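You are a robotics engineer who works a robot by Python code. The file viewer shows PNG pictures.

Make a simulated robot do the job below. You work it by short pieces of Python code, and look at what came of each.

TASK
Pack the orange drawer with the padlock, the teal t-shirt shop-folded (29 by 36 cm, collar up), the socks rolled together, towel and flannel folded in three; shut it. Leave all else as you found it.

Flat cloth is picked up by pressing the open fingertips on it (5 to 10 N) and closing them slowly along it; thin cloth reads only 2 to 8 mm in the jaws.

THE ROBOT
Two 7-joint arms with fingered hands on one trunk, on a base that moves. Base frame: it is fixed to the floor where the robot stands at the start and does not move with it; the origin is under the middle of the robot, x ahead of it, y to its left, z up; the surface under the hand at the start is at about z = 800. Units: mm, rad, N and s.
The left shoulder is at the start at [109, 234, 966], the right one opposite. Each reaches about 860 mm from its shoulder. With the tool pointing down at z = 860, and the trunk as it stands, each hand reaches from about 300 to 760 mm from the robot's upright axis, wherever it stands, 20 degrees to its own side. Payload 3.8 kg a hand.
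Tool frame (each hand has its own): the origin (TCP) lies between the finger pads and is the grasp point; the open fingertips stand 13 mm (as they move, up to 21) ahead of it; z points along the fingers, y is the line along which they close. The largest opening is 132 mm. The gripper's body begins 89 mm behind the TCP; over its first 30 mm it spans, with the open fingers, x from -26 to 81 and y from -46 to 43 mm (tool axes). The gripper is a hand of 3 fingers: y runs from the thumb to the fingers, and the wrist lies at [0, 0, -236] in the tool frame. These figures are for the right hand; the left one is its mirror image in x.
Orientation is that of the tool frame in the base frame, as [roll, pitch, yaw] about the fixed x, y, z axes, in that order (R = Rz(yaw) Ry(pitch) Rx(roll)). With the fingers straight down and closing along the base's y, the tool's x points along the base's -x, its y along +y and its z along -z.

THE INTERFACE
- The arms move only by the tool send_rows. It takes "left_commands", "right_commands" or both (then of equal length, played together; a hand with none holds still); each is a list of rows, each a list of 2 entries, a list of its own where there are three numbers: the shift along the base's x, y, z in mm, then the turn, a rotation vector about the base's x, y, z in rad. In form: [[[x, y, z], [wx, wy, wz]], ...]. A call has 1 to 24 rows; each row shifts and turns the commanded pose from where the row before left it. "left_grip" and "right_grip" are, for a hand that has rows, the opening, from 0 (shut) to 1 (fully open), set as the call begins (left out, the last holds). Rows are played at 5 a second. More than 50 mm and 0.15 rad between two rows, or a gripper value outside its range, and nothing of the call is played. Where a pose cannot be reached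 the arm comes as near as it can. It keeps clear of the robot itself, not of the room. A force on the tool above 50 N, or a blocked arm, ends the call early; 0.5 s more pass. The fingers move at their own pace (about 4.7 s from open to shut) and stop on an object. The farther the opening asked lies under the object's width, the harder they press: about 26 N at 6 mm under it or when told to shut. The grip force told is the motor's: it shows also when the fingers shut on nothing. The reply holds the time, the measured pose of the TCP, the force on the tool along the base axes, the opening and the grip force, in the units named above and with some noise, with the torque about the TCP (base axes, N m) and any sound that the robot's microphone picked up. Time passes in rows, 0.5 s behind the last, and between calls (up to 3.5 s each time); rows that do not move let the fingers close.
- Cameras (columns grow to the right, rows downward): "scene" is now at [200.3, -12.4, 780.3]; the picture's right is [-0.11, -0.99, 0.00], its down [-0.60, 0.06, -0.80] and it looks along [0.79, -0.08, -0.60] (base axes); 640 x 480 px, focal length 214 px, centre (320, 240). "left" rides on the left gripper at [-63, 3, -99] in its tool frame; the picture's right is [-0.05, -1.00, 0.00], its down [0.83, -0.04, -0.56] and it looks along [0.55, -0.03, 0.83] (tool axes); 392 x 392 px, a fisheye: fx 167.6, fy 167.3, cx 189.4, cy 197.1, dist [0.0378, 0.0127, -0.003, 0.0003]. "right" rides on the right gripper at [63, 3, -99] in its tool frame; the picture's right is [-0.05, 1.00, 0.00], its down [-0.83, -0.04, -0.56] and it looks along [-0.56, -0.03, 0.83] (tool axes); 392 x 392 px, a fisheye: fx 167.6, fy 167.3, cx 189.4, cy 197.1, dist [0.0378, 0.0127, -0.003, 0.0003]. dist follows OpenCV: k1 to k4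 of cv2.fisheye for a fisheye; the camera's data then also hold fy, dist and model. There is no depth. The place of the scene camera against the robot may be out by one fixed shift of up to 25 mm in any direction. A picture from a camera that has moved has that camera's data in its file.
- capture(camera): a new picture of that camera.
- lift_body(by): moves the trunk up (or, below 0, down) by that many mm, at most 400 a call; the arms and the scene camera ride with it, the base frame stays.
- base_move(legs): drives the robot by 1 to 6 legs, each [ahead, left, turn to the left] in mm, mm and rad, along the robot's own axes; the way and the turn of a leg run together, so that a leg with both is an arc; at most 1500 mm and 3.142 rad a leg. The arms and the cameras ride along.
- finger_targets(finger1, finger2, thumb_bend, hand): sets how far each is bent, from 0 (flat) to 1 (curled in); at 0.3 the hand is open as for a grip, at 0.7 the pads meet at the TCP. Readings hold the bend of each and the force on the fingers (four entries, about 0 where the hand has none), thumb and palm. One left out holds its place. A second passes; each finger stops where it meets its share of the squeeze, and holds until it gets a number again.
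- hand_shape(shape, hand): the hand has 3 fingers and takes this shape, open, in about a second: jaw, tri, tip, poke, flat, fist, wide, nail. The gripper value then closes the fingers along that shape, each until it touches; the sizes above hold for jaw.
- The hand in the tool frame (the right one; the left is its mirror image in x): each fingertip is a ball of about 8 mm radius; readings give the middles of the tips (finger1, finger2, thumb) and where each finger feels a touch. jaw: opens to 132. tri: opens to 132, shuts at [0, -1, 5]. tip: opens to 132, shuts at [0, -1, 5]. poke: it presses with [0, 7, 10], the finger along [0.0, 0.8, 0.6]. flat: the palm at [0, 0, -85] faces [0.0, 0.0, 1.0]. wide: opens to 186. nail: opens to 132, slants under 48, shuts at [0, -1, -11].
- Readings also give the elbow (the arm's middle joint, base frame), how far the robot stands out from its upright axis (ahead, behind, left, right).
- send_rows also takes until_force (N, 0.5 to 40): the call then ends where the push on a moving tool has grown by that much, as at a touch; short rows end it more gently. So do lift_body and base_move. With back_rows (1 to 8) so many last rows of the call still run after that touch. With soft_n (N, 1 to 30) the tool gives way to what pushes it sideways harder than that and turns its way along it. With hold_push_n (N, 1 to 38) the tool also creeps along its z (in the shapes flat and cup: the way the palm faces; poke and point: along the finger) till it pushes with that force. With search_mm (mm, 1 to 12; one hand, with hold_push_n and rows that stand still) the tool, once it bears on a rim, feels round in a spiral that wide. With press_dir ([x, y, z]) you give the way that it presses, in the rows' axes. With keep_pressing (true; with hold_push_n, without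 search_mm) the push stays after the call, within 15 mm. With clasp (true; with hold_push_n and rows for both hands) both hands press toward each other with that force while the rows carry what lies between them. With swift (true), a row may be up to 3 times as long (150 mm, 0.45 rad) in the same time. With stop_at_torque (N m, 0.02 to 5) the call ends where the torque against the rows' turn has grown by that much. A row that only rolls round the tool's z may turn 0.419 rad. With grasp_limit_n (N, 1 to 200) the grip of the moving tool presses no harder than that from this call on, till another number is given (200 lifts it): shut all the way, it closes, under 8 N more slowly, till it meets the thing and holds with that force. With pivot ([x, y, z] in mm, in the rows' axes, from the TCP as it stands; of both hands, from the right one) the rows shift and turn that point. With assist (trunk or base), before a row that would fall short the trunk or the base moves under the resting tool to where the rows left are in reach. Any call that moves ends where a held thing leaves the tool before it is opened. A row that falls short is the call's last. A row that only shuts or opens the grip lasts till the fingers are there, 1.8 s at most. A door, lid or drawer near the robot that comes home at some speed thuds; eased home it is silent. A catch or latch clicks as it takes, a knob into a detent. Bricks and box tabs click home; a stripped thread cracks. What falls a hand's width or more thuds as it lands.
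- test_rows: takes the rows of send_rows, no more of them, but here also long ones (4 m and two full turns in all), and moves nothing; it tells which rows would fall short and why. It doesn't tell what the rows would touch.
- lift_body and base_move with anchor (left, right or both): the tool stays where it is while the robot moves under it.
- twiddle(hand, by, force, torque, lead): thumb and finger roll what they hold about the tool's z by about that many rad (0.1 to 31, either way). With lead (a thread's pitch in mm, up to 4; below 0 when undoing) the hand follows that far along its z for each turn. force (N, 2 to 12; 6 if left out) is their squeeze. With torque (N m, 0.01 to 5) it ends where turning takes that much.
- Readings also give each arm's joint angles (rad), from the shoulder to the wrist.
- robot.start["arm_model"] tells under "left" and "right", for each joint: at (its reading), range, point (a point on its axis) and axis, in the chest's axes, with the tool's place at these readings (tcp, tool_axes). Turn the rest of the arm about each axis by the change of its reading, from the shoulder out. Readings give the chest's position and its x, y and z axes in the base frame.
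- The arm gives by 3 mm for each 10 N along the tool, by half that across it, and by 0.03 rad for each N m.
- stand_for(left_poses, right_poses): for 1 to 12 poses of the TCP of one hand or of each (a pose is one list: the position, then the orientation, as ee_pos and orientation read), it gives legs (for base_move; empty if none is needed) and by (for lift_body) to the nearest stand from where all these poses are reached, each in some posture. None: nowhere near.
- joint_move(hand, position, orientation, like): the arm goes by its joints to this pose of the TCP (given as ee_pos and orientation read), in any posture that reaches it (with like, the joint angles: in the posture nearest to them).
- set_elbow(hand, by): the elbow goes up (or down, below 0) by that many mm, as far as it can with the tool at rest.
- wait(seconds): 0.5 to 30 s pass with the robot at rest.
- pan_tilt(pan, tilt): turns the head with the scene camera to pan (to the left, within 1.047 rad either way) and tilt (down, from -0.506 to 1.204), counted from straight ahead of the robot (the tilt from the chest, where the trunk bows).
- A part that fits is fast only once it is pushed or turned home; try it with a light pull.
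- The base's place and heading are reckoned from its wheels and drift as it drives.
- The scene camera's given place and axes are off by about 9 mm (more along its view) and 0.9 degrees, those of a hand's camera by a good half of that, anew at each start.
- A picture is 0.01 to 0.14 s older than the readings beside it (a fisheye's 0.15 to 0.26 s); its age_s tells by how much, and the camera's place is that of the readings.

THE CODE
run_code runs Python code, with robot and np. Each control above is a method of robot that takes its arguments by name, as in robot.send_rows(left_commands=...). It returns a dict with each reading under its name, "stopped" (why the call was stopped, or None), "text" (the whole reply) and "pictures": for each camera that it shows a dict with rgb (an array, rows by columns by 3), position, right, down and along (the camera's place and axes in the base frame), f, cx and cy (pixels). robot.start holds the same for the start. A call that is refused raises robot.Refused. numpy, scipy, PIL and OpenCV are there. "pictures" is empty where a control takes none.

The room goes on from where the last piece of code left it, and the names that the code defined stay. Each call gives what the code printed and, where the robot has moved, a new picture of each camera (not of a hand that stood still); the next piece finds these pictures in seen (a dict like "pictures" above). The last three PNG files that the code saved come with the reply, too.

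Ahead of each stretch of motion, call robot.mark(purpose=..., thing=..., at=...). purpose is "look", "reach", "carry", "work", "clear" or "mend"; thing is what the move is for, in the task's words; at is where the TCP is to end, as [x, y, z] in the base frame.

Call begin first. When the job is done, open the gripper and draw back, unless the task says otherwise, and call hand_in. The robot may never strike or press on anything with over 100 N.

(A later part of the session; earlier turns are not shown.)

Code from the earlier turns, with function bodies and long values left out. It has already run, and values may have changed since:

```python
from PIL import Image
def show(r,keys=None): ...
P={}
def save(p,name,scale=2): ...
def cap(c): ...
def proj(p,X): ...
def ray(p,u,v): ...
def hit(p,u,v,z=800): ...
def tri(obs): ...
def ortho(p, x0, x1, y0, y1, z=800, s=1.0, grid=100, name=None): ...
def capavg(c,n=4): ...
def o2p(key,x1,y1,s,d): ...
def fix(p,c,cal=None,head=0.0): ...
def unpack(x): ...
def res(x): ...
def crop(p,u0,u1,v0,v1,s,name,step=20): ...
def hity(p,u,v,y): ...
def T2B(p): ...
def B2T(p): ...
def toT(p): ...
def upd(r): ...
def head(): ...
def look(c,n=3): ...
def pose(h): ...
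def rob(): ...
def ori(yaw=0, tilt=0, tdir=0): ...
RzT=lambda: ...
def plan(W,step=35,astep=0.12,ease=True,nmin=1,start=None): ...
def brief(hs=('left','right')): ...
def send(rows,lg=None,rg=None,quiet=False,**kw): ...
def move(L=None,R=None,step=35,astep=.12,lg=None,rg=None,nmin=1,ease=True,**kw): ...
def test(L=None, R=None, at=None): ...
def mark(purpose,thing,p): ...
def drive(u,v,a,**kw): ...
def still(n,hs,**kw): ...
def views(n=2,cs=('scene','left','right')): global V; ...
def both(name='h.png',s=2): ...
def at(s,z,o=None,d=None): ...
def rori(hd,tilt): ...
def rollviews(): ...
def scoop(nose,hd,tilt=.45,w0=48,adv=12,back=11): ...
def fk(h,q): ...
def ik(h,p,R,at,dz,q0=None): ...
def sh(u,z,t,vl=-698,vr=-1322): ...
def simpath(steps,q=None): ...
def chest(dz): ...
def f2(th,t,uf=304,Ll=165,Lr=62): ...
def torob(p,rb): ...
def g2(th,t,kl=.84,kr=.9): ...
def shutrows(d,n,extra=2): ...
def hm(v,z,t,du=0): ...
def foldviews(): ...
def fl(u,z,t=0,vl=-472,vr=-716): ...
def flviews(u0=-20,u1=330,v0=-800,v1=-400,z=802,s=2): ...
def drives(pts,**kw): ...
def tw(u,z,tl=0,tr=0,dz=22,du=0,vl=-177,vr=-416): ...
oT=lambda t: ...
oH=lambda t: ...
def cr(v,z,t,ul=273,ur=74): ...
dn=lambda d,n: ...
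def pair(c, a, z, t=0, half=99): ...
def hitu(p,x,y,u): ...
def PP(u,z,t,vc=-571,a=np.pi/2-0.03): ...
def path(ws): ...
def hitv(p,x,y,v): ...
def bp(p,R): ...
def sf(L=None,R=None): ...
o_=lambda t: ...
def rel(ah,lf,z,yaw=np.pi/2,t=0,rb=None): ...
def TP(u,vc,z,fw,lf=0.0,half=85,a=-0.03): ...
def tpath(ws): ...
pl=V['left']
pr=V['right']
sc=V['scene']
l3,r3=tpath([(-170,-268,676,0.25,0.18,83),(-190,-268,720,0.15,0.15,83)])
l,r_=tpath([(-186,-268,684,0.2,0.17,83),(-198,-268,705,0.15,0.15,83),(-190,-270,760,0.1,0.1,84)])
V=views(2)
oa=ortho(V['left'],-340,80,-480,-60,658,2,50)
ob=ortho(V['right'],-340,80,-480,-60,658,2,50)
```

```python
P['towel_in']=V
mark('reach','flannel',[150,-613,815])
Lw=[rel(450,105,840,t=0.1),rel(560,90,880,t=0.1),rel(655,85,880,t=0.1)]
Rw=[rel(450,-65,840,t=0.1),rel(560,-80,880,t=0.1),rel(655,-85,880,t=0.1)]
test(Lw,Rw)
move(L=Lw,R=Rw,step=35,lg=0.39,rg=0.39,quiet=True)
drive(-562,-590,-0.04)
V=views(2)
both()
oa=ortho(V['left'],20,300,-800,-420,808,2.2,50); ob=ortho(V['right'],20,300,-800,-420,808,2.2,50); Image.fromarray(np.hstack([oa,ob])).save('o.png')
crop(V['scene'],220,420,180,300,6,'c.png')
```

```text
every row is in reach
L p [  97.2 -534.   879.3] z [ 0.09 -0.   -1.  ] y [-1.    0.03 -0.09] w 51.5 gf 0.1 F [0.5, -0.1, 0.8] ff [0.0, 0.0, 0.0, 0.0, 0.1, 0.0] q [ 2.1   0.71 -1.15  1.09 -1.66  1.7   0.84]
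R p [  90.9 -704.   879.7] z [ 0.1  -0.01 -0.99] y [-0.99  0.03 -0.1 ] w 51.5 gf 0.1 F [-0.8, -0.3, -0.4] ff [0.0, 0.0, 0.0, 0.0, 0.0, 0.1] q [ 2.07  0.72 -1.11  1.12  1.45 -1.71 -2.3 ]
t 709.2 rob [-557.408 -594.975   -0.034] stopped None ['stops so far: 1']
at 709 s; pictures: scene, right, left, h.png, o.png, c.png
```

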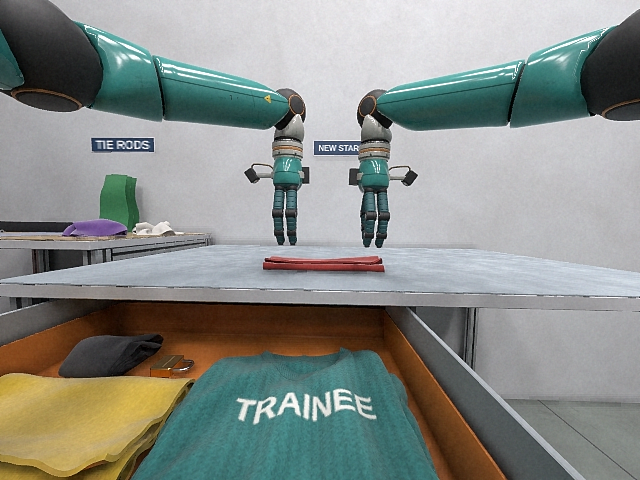

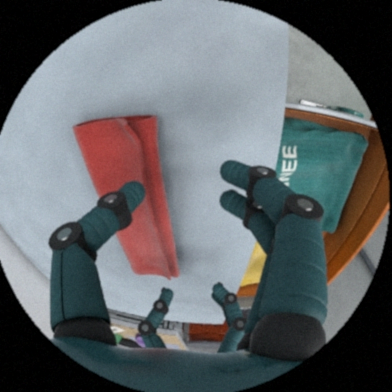

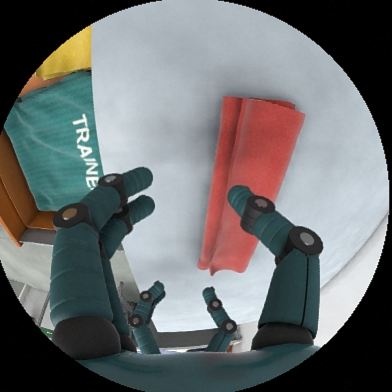

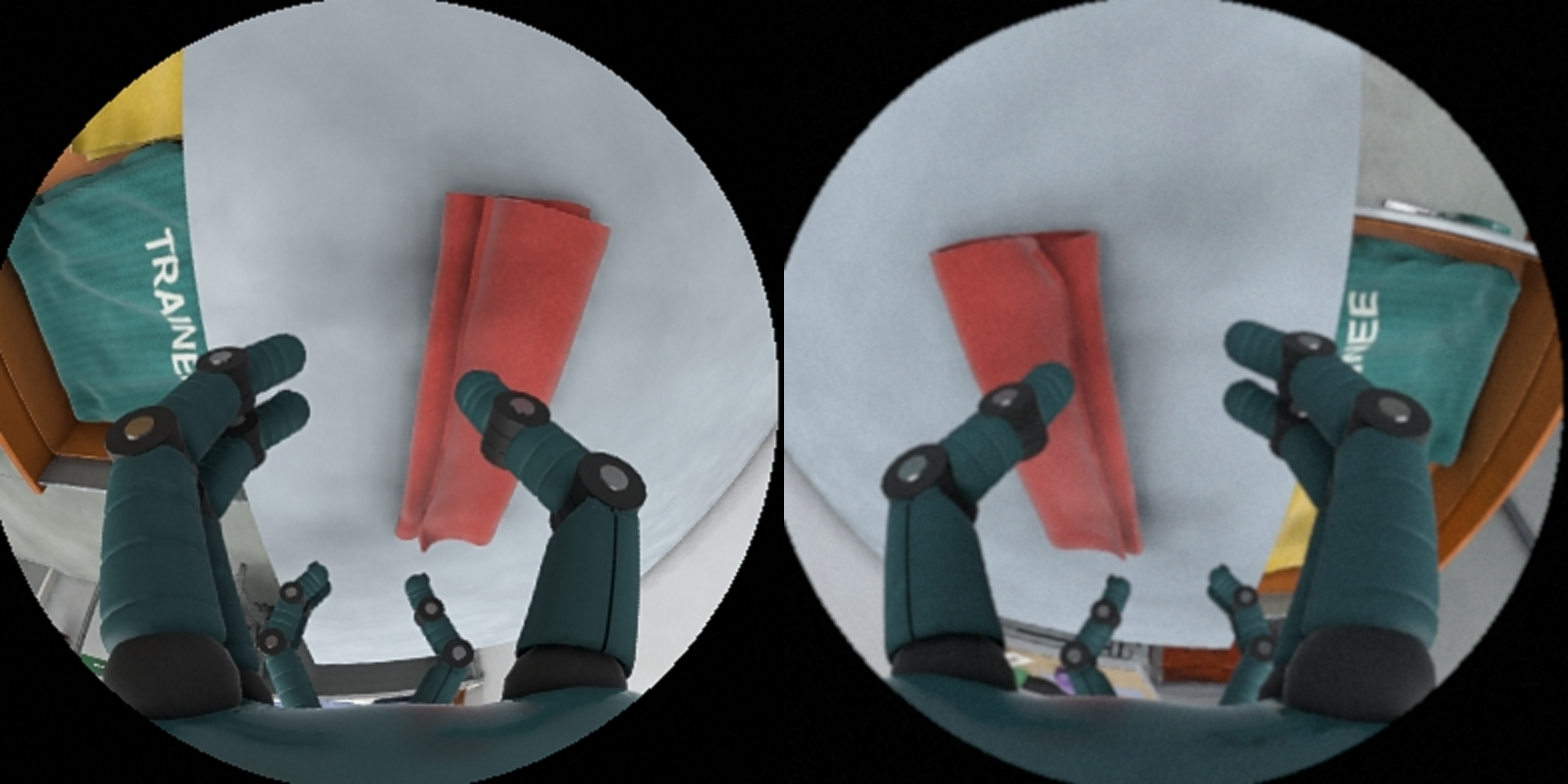

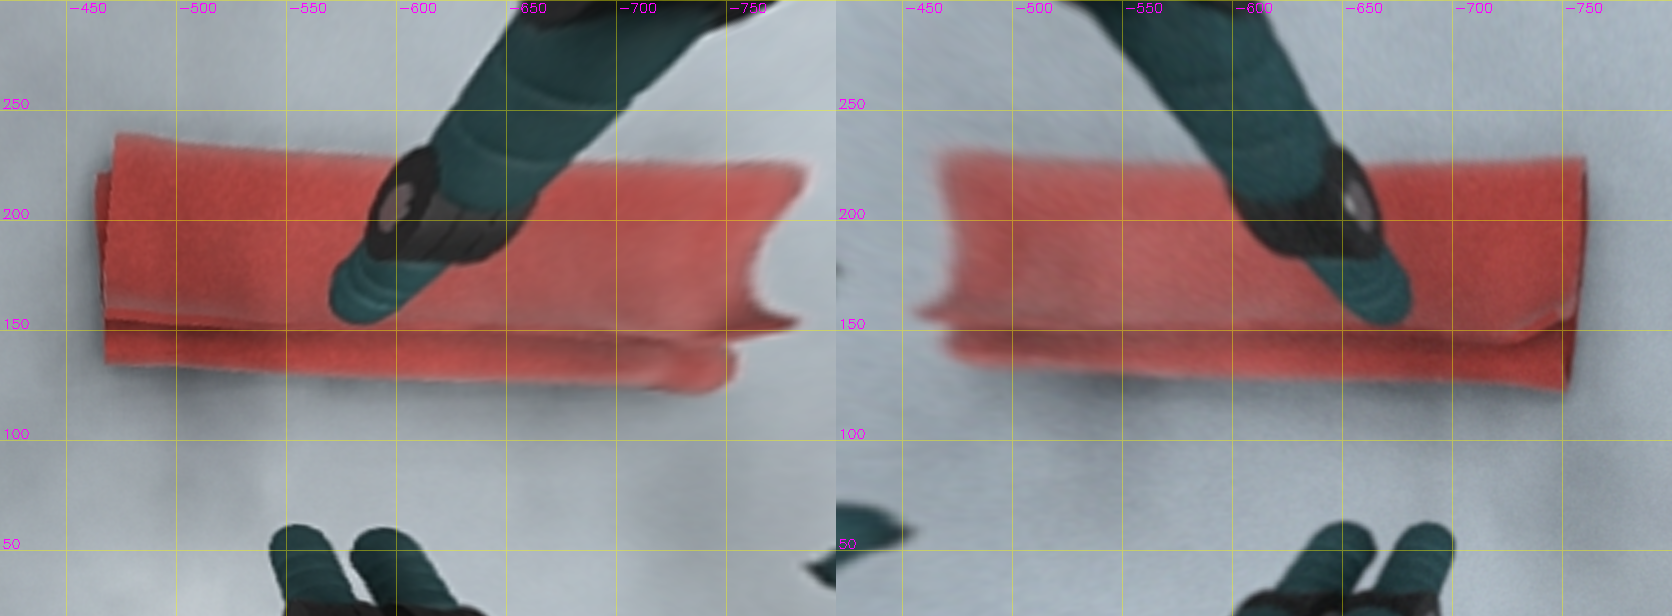

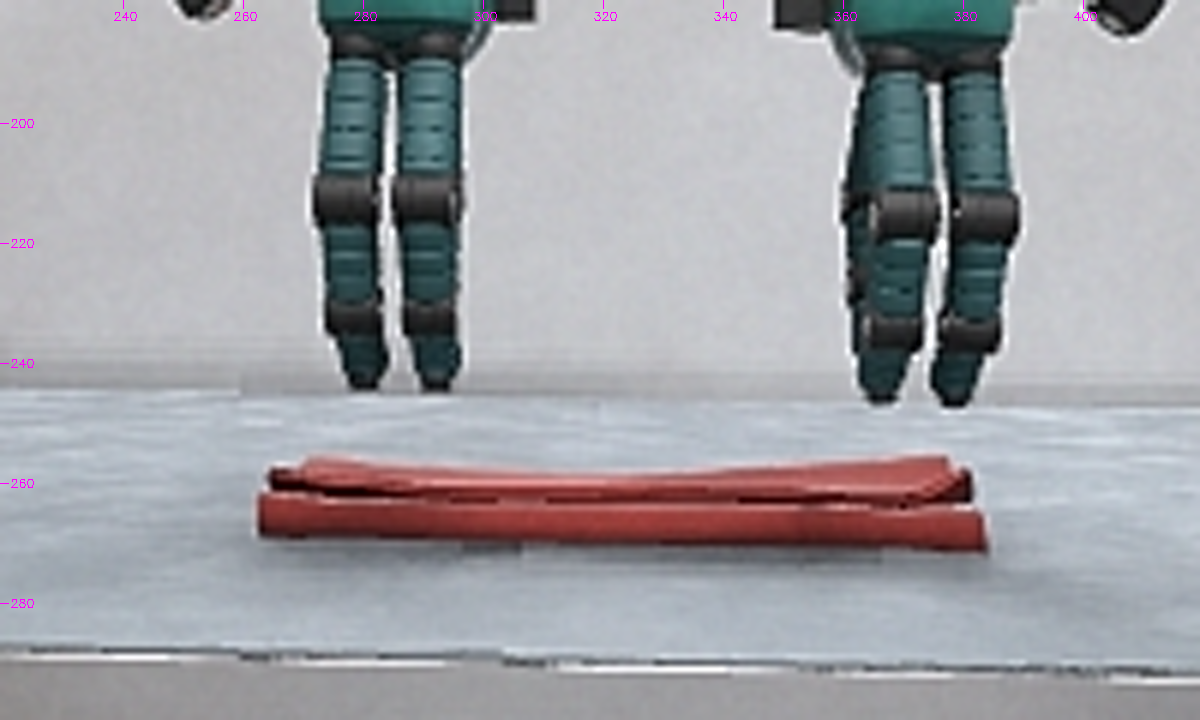

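```python
l,r_=tpath([(136,-612,848,0.08,0,85,-0.033),(147.5,-611.5,822,0.055,0,85,-0.033)])
l4,r4=tpath([(148,-611.5,810,0.055,0,85,-0.033)])
test(l+l4,r_+r4)
move(L=l,R=r_,step=14,lg=0.335,rg=0.335,quiet=True)
still(6,['left','right'],hold_push_n=7)
V=views(2); both()
```

```text
every row is in reach
L p [ 149.9 -527.3  816.9] z [ 0.06 -0.   -1.  ] y [-1.    0.03 -0.06] w 43.7 gf 0.1 F [-0.4, 0.7, 5.0] ff [0.0, 0.0, 0.1, 0.0, 0.1, 0.1] q [ 2.08  0.48 -1.2   0.55 -1.7   1.58  0.52]
R p [ 145.2 -696.6  817.5] z [ 0.06 -0.   -1.  ] y [-1.    0.03 -0.06] w 43.4 gf 0.1 F [-2.4, -0.8, 6.1] ff [0.0, 0.0, 0.1, 0.0, 0.0, 0.0] q [ 2.09  0.42 -1.14  0.48  1.38 -1.59 -2.64]
t 712.8 rob [-557.492 -595.088   -0.034] stopped None ["left joints allow a turn about the tool's z of: [3.491, -2.443]", "right joints allow a turn about the tool's z of: [5.585, -0.349]", 'stops so far: 1']
at 713 s; pictures: scene, right, left, h.png
```

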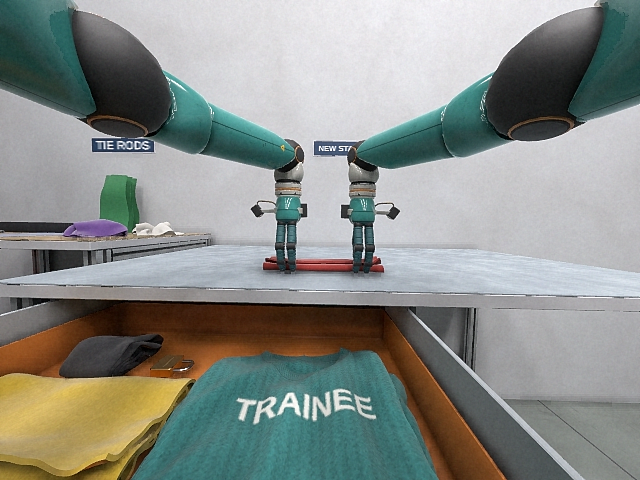

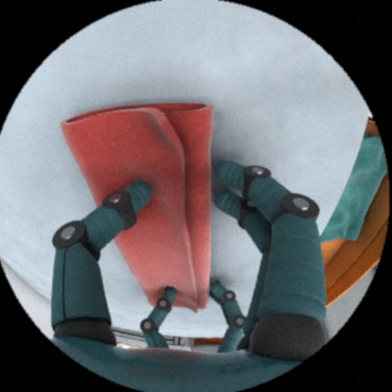

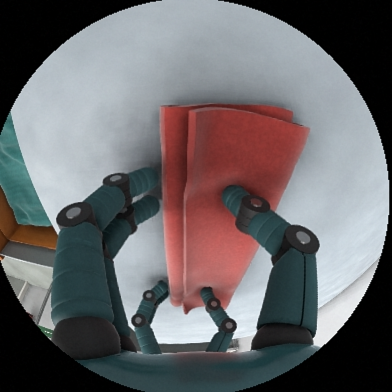

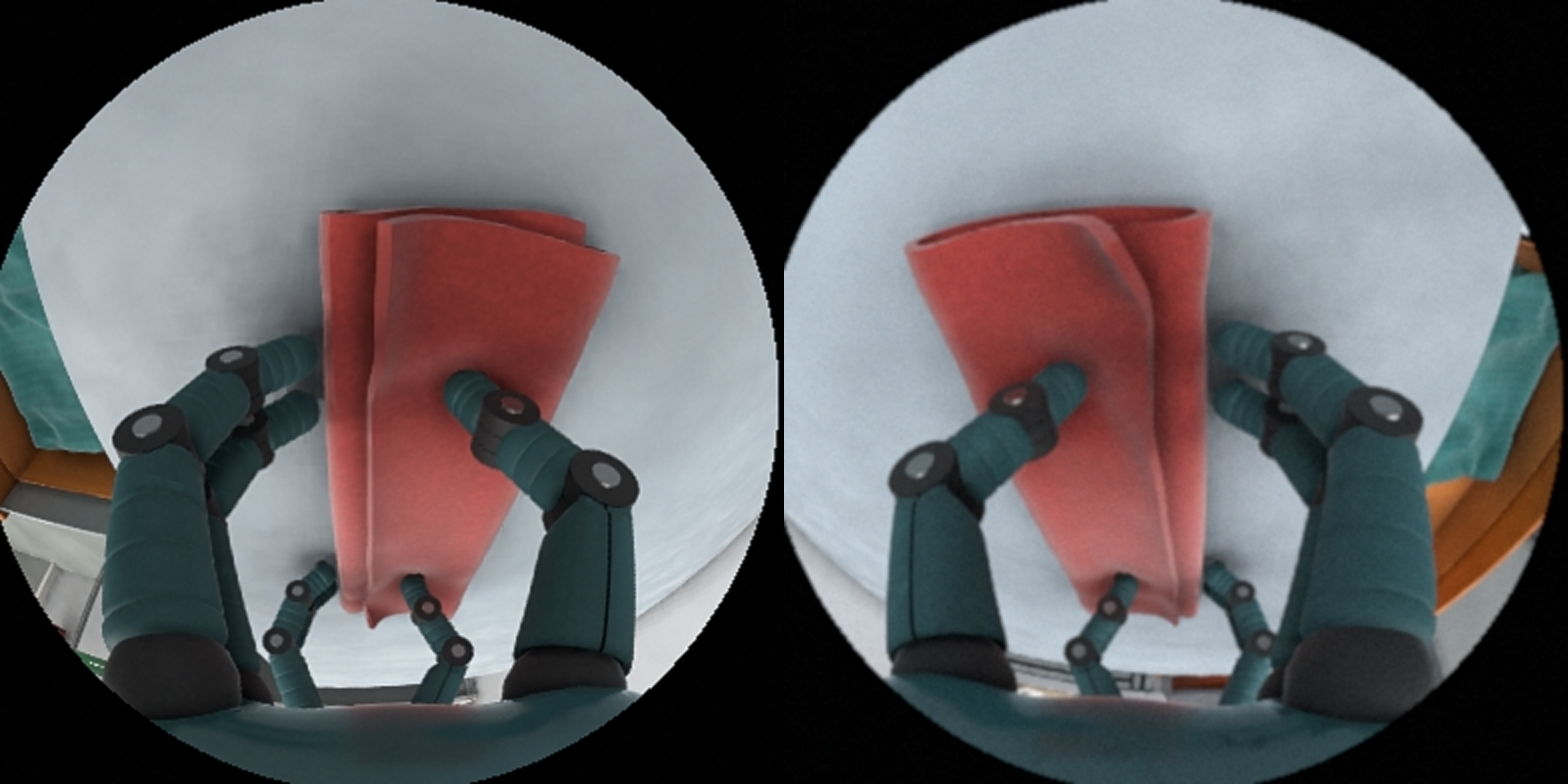

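```python
still(10,['left','right'],hold_push_n=7,lg=0,rg=0)
V=views(2); both()
```

```text
L p [ 150.9 -527.4  816.3] z [ 0.06 -0.   -1.  ] y [-1.    0.04 -0.06] w 8.3 gf 26.1 F [0.8, -1.6, 7.3] ff [0.0, 0.1, 0.1, 0.1, 0.0, 0.1] q [ 2.08  0.48 -1.2   0.55 -1.7   1.58  0.52]
R p [ 145.7 -696.   816.9] z [ 0.07 -0.   -1.  ] y [-1.    0.03 -0.07] w 11.2 gf 26.0 F [0.9, 0.3, 6.6] ff [0.0, 0.0, 0.1, 0.0, 0.0, 0.0] q [ 2.09  0.43 -1.14  0.49  1.38 -1.59 -2.64]
t 717.2 rob [-557.492 -595.088   -0.034] stopped None ["left joints allow a turn about the tool's z of: [3.491, -2.443]", "right joints allow a turn about the tool's z of: [5.585, -0.349]", 'stops so far: 1']
at 717 s; pictures: scene, right, left, h.png
```

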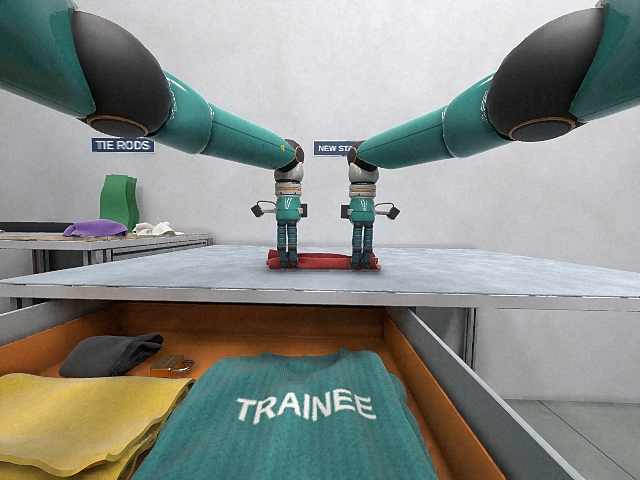

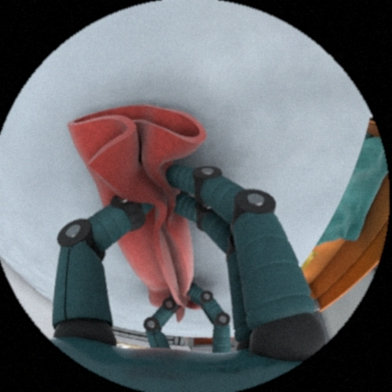

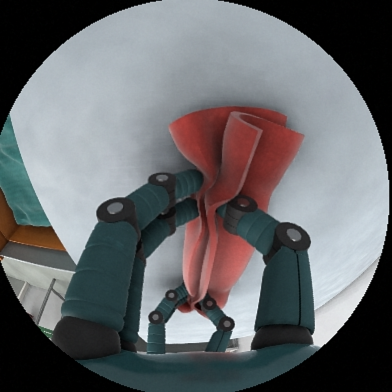

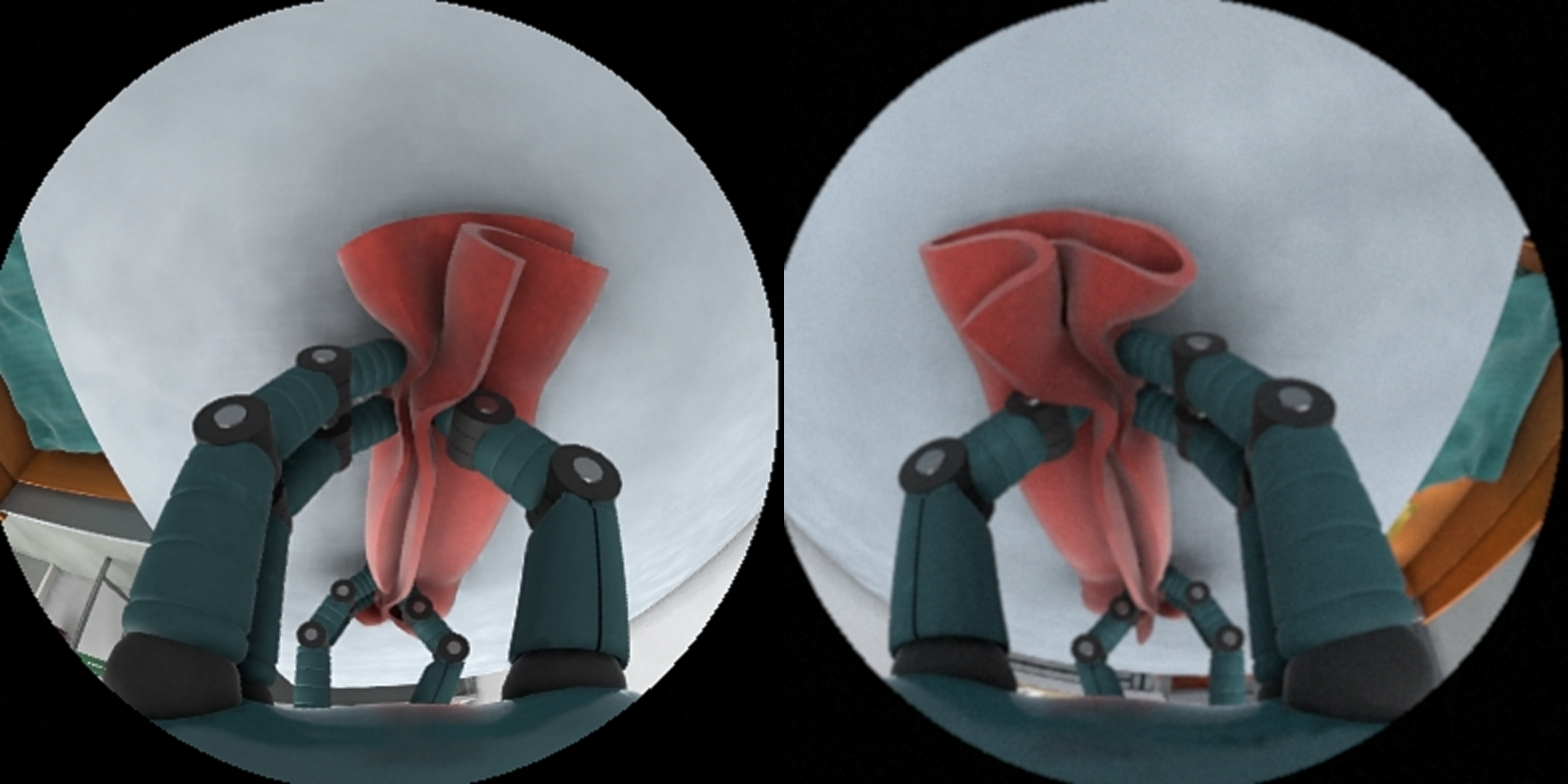

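```python
mark('carry','flannel',[-246,-264,676])
l,r_=tpath([(146,-611,848,0.12,0,84.5,-0.033),(100,-610,898,0.25,0.05,84,-0.033),(10,-612,905,0.25,0.1,83,-0.033),(-75,-612,905,0.22,0.14,82.5,-0.033)])
test(l,r_)
move(L=l,R=r_,step=24,astep=0.06,quiet=True)
drive(-655,-262,-0.035)
upd(robot.pan_tilt(pan=0.0,tilt=0.35))
V=views(2); both()
Image.fromarray(V['scene']['rgb']).resize((1280,960),Image.LANCZOS).save('sc.png')
oa=ortho(V['left'],-380,40,-480,-60,650,2,50); ob=ortho(V['right'],-380,40,-480,-60,650,2,50); Image.fromarray(np.hstack([oa,ob])).save('o.png')
```

```text
every row is in reach
L p [-177.5 -187.5  901.4] z [ 0.22  0.13 -0.97] y [-0.98  0.04 -0.21] w 8.3 gf 25.8 F [0.0, -2.9, 0.4] ff [0.0, 0.1, 0.1, 0.1, 0.0, 0.0] q [ 2.22  0.94 -1.27  1.96 -1.54  1.74  1.51]
R p [-182.3 -353.   900.8] z [ 0.21  0.13 -0.97] y [-0.98  0.04 -0.21] w 10.1 gf 26.0 F [0.3, 2.8, 0.0] ff [0.0, 0.0, 0.0, 0.0, 0.1, 0.1] q [ 1.92  1.05 -0.93  2.06  1.56 -1.67 -1.71]
t 723.9 rob [-664.47  -258.035   -0.026] stopped None ['stops so far: 1']
at 725 s; pictures: scene, right, left, h.png, sc.png, o.png
```

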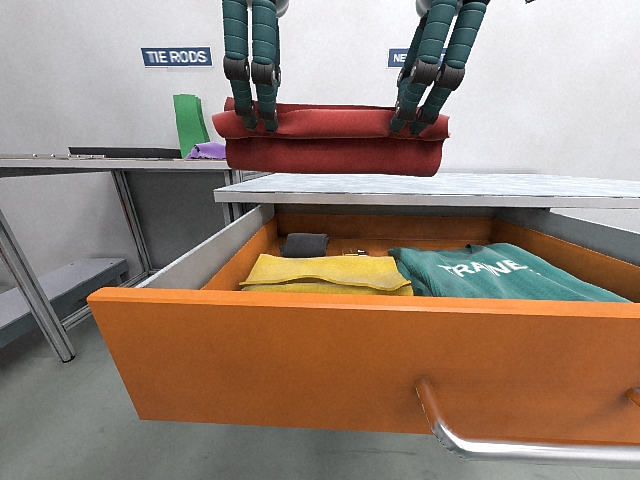

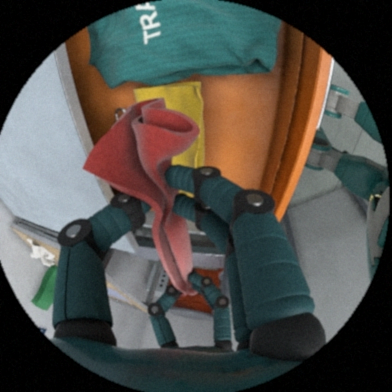

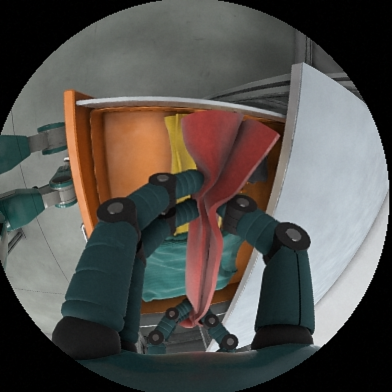

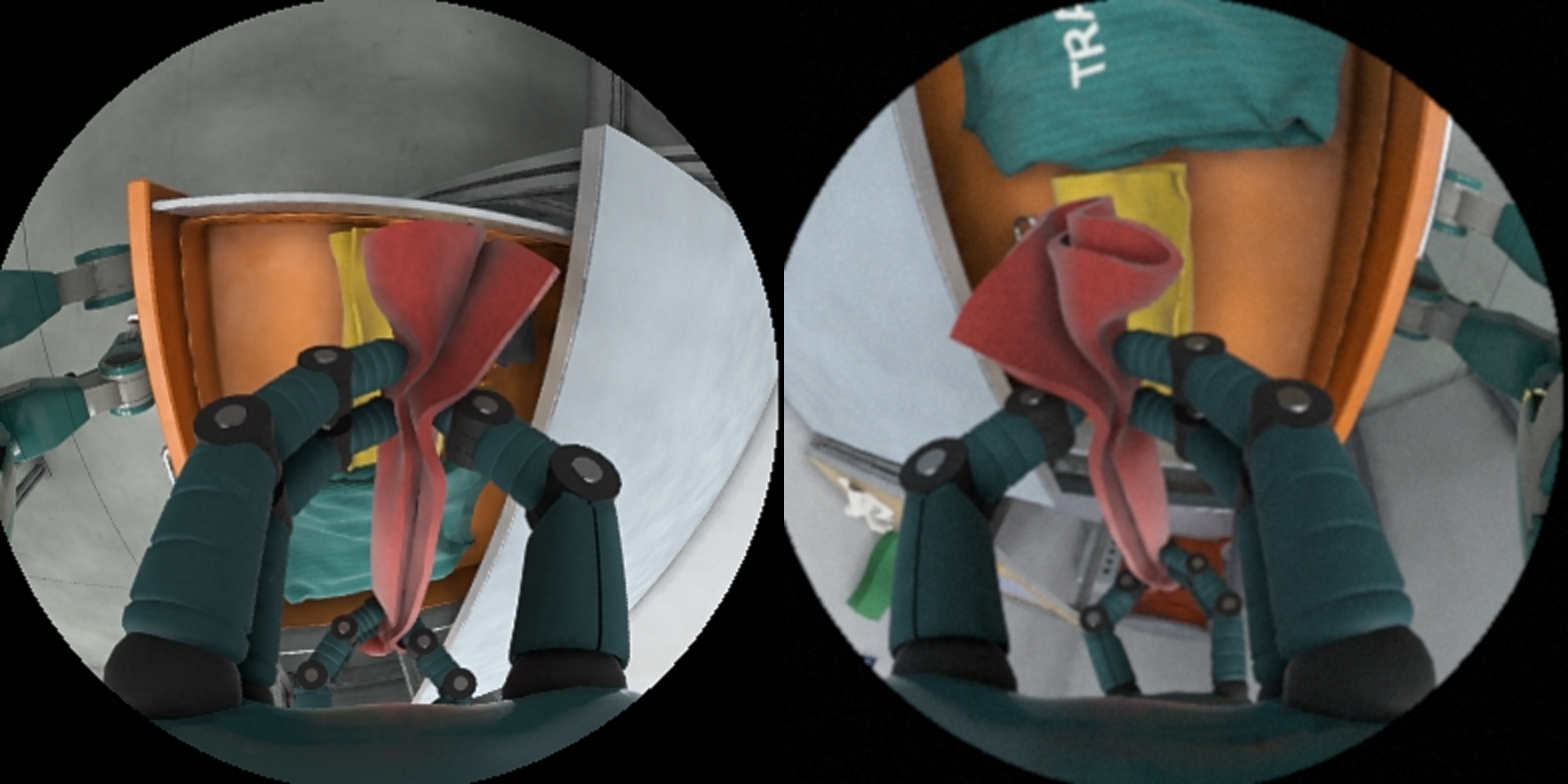

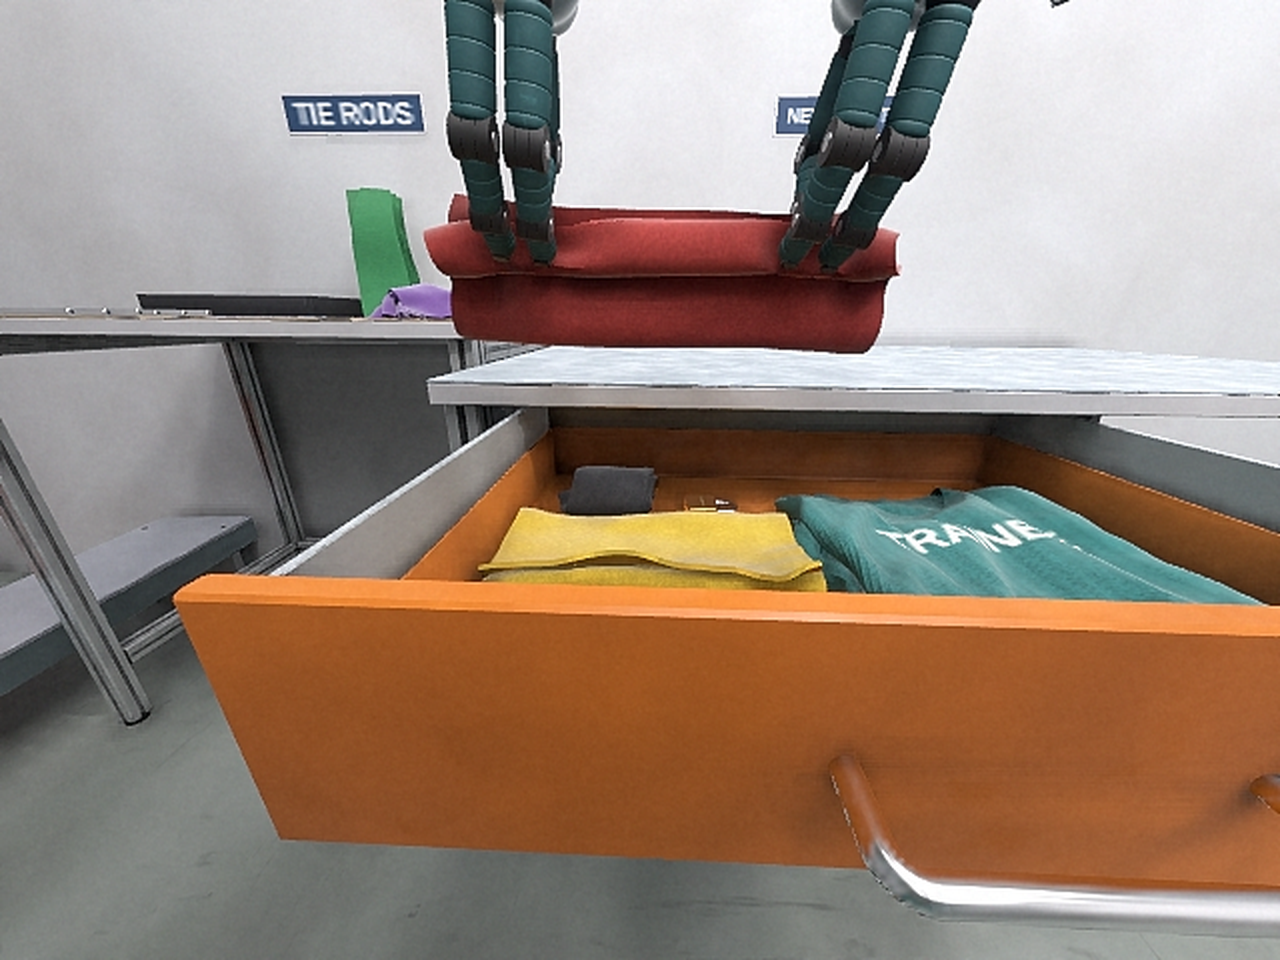

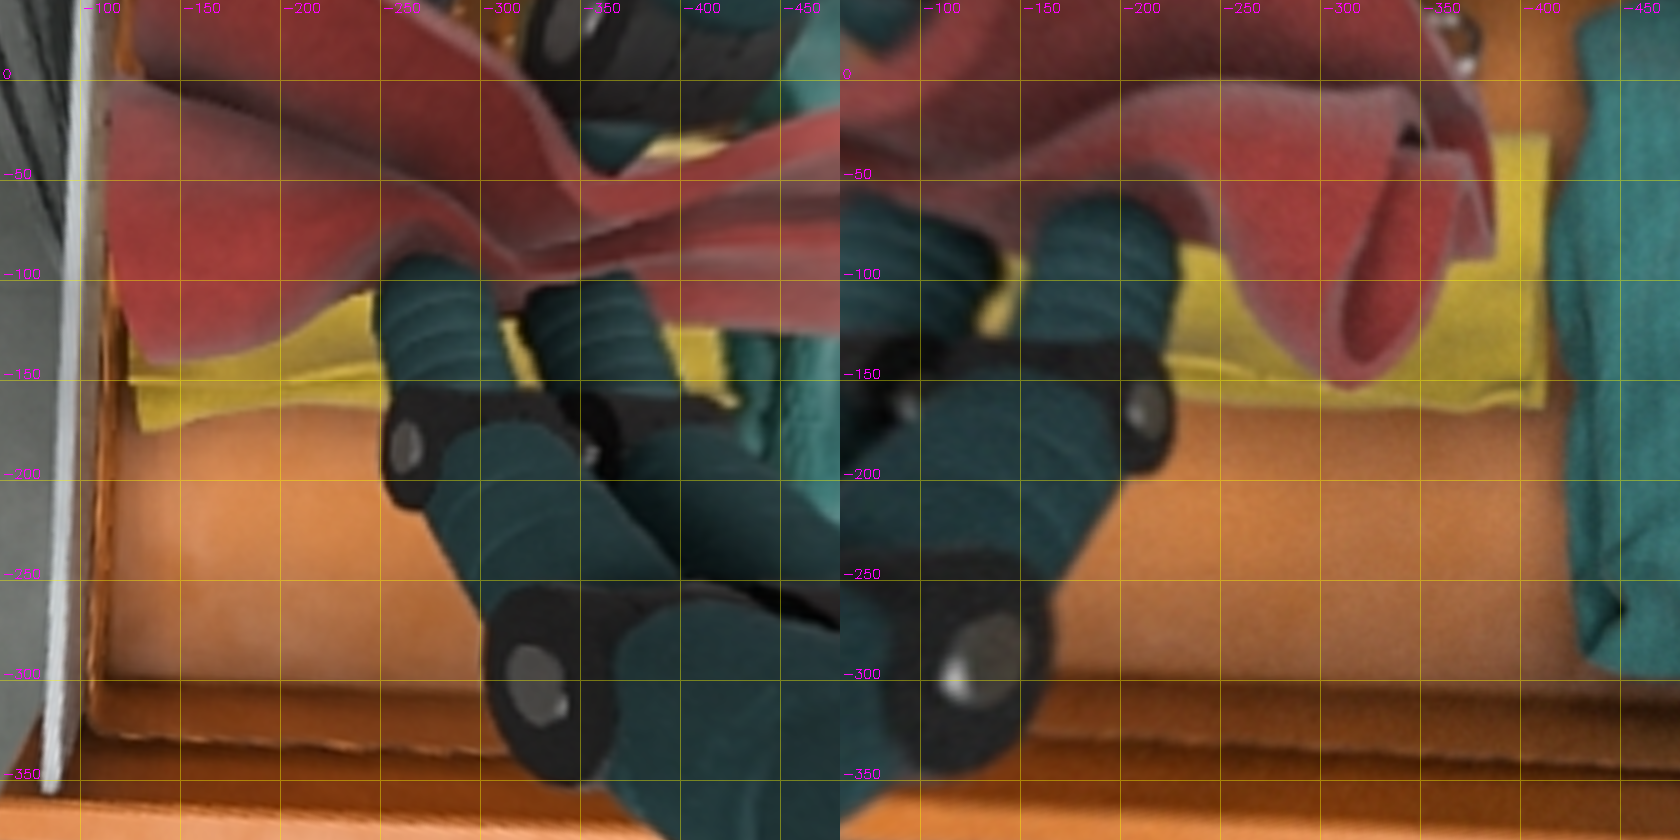

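```python
l,r_=tpath([(-190,-268,800,0.25,0.16,82.5),(-191,-268,714,0.25,0.17,82.3),(-198,-268,700,0.24,0.17,82.3),(-222,-267,683,0.15,0.17,82.3),(-240,-267,673,0.05,0.17,82.3)])
l3,r3=tpath([(-250,-267,675,-0.12,0.17,82.3),(-254,-267,690,-0.22,0.16,82.3),(-225,-267,800,-0.1,0.1,82.3)])
test(l+l3,r_+r3)
move(L=l[:2],R=r_[:2],step=28,astep=0.06,quiet=True)
move(L=l[2:],R=r_[2:],step=11,astep=0.05)
V=views(2); both()
```

```text
every row is in reach
L p [-236.9 -184.7  673.9] z [ 0.05  0.16 -0.98] y [-1.    0.03 -0.05] w 8.1 gf 26.1 F [0.1, -1.0, 0.5] ff [0.1, 0.1, 0.0, 0.1, 0.1, 0.0] q [ 1.83  0.8  -1.5   1.99 -1.86  1.52  1.63]
R p [-242.5 -349.3  673.6] z [ 0.06  0.17 -0.98] y [-1.    0.04 -0.05] w 9.6 gf 26.2 F [0.0, 1.0, -0.3] ff [0.0, 0.1, 0.0, 0.1, 0.1, 0.1] q [ 1.48  0.98 -1.16  2.12  1.18 -1.37 -1.68]
t 729.6 rob [-664.442 -258.233   -0.026] stopped None ["left joints allow a turn about the tool's z of: [4.712, -1.396]", "right joints allow a turn about the tool's z of: [5.061, -1.396]", 'stops so far: 1']
at 730 s; pictures: scene, right, left, h.png
```

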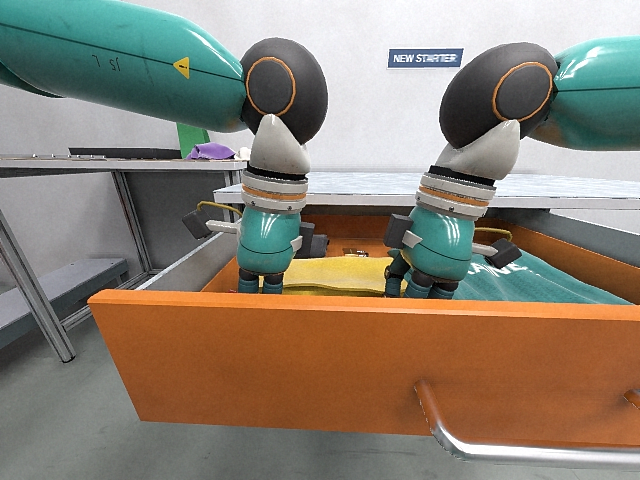

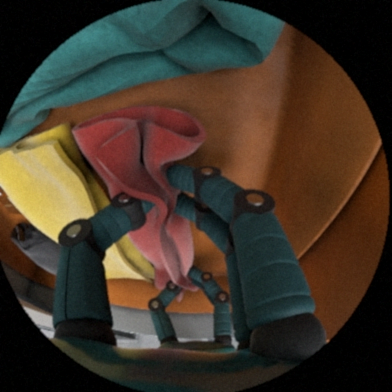

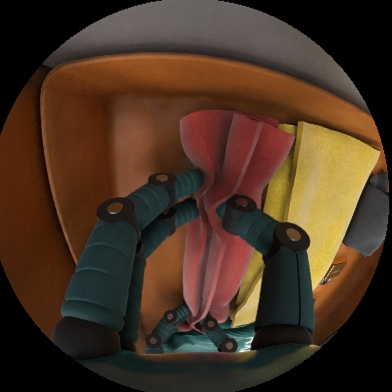

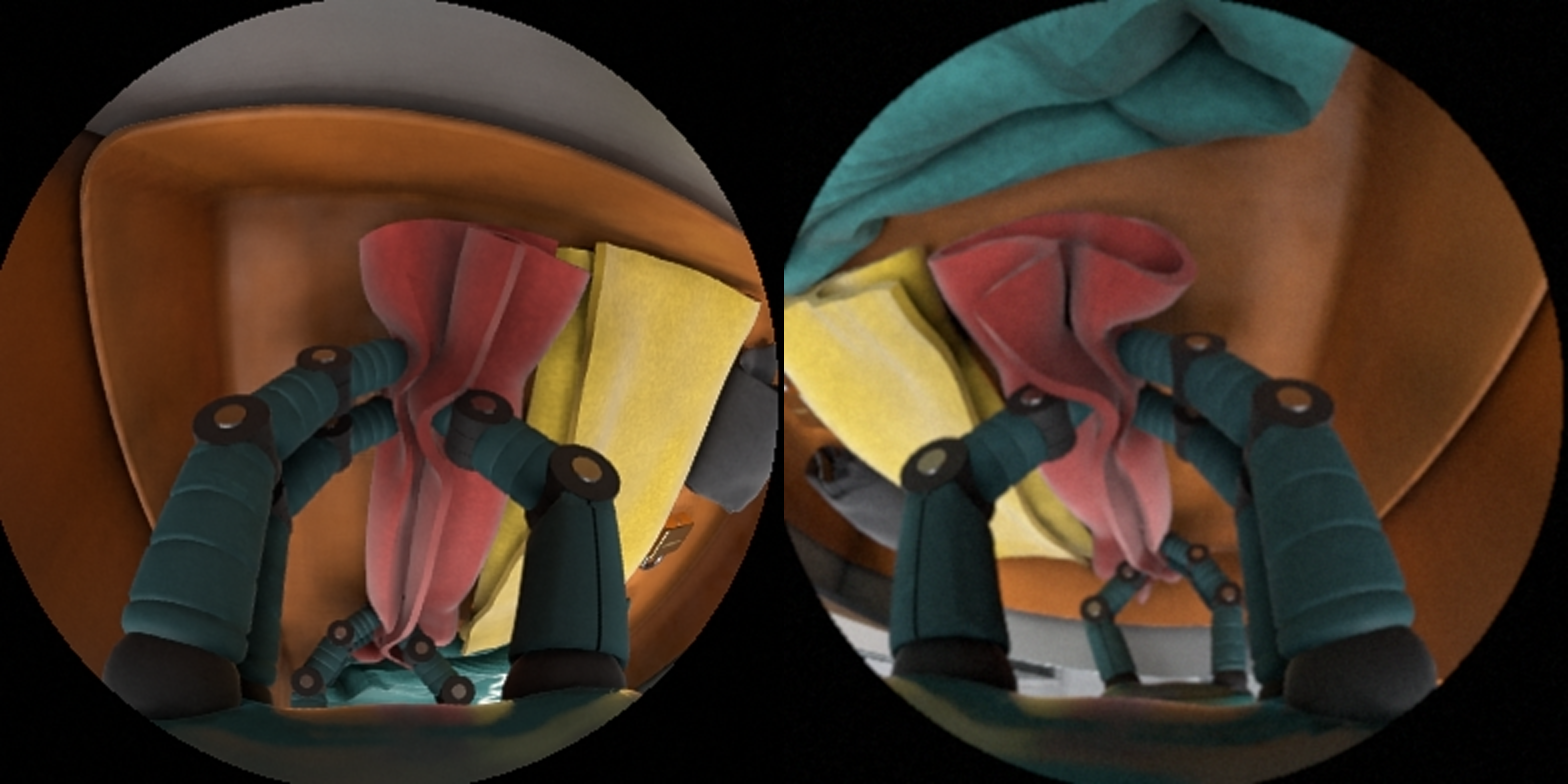

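```python
mark('clear','flannel',[-235,-267,770])
l,r_=tpath([(-252,-267,675,-0.14,0.17,82.3)])
move(L=l,R=r_,step=2.2,astep=0.035,lg=0.2,rg=0.2,ease=False,quiet=True)
l,r_=tpath([(-258,-267,686,-0.25,0.16,82.3),(-258,-267,708,-0.26,0.15,82.5),(-238,-267,775,-0.12,0.1,83)])
move(L=l,R=r_,step=11)
V=views(2); both()
oa=ortho(V['left'],-340,80,-480,-60,658,2,50); ob=ortho(V['right'],-340,80,-480,-60,658,2,50); Image.fromarray(np.hstack([oa,ob])).save('o.png')
```

```text
L p [-235.8 -184.3  775.3] z [-0.12  0.1  -0.99] y [-0.99  0.03  0.12] w 27.3 gf 0.0 F [0.3, -0.2, 0.6] ff [0.1, 0.1, 0.1, 0.0, 0.0, 0.0] q [ 1.95  0.9  -1.33  1.95 -1.48  1.61  1.48]
R p [-240.7 -349.3  775.4] z [-0.12  0.1  -0.99] y [-0.99  0.02  0.12] w 24.7 gf 0.0 F [-1.0, 0.5, -0.5] ff [0.1, 0.0, 0.0, 0.0, 0.0, 0.1] q [ 1.72  0.97 -1.06  2.02  1.6  -1.61 -1.72]
t 734.0 rob [-664.442 -258.233   -0.026] stopped None ["left joints allow a turn about the tool's z of: [4.363, -1.571]", "right joints allow a turn about the tool's z of: [4.712, -1.222]", 'stops so far: 1']
at 734 s; pictures: scene, right, left, h.png, o.png
```

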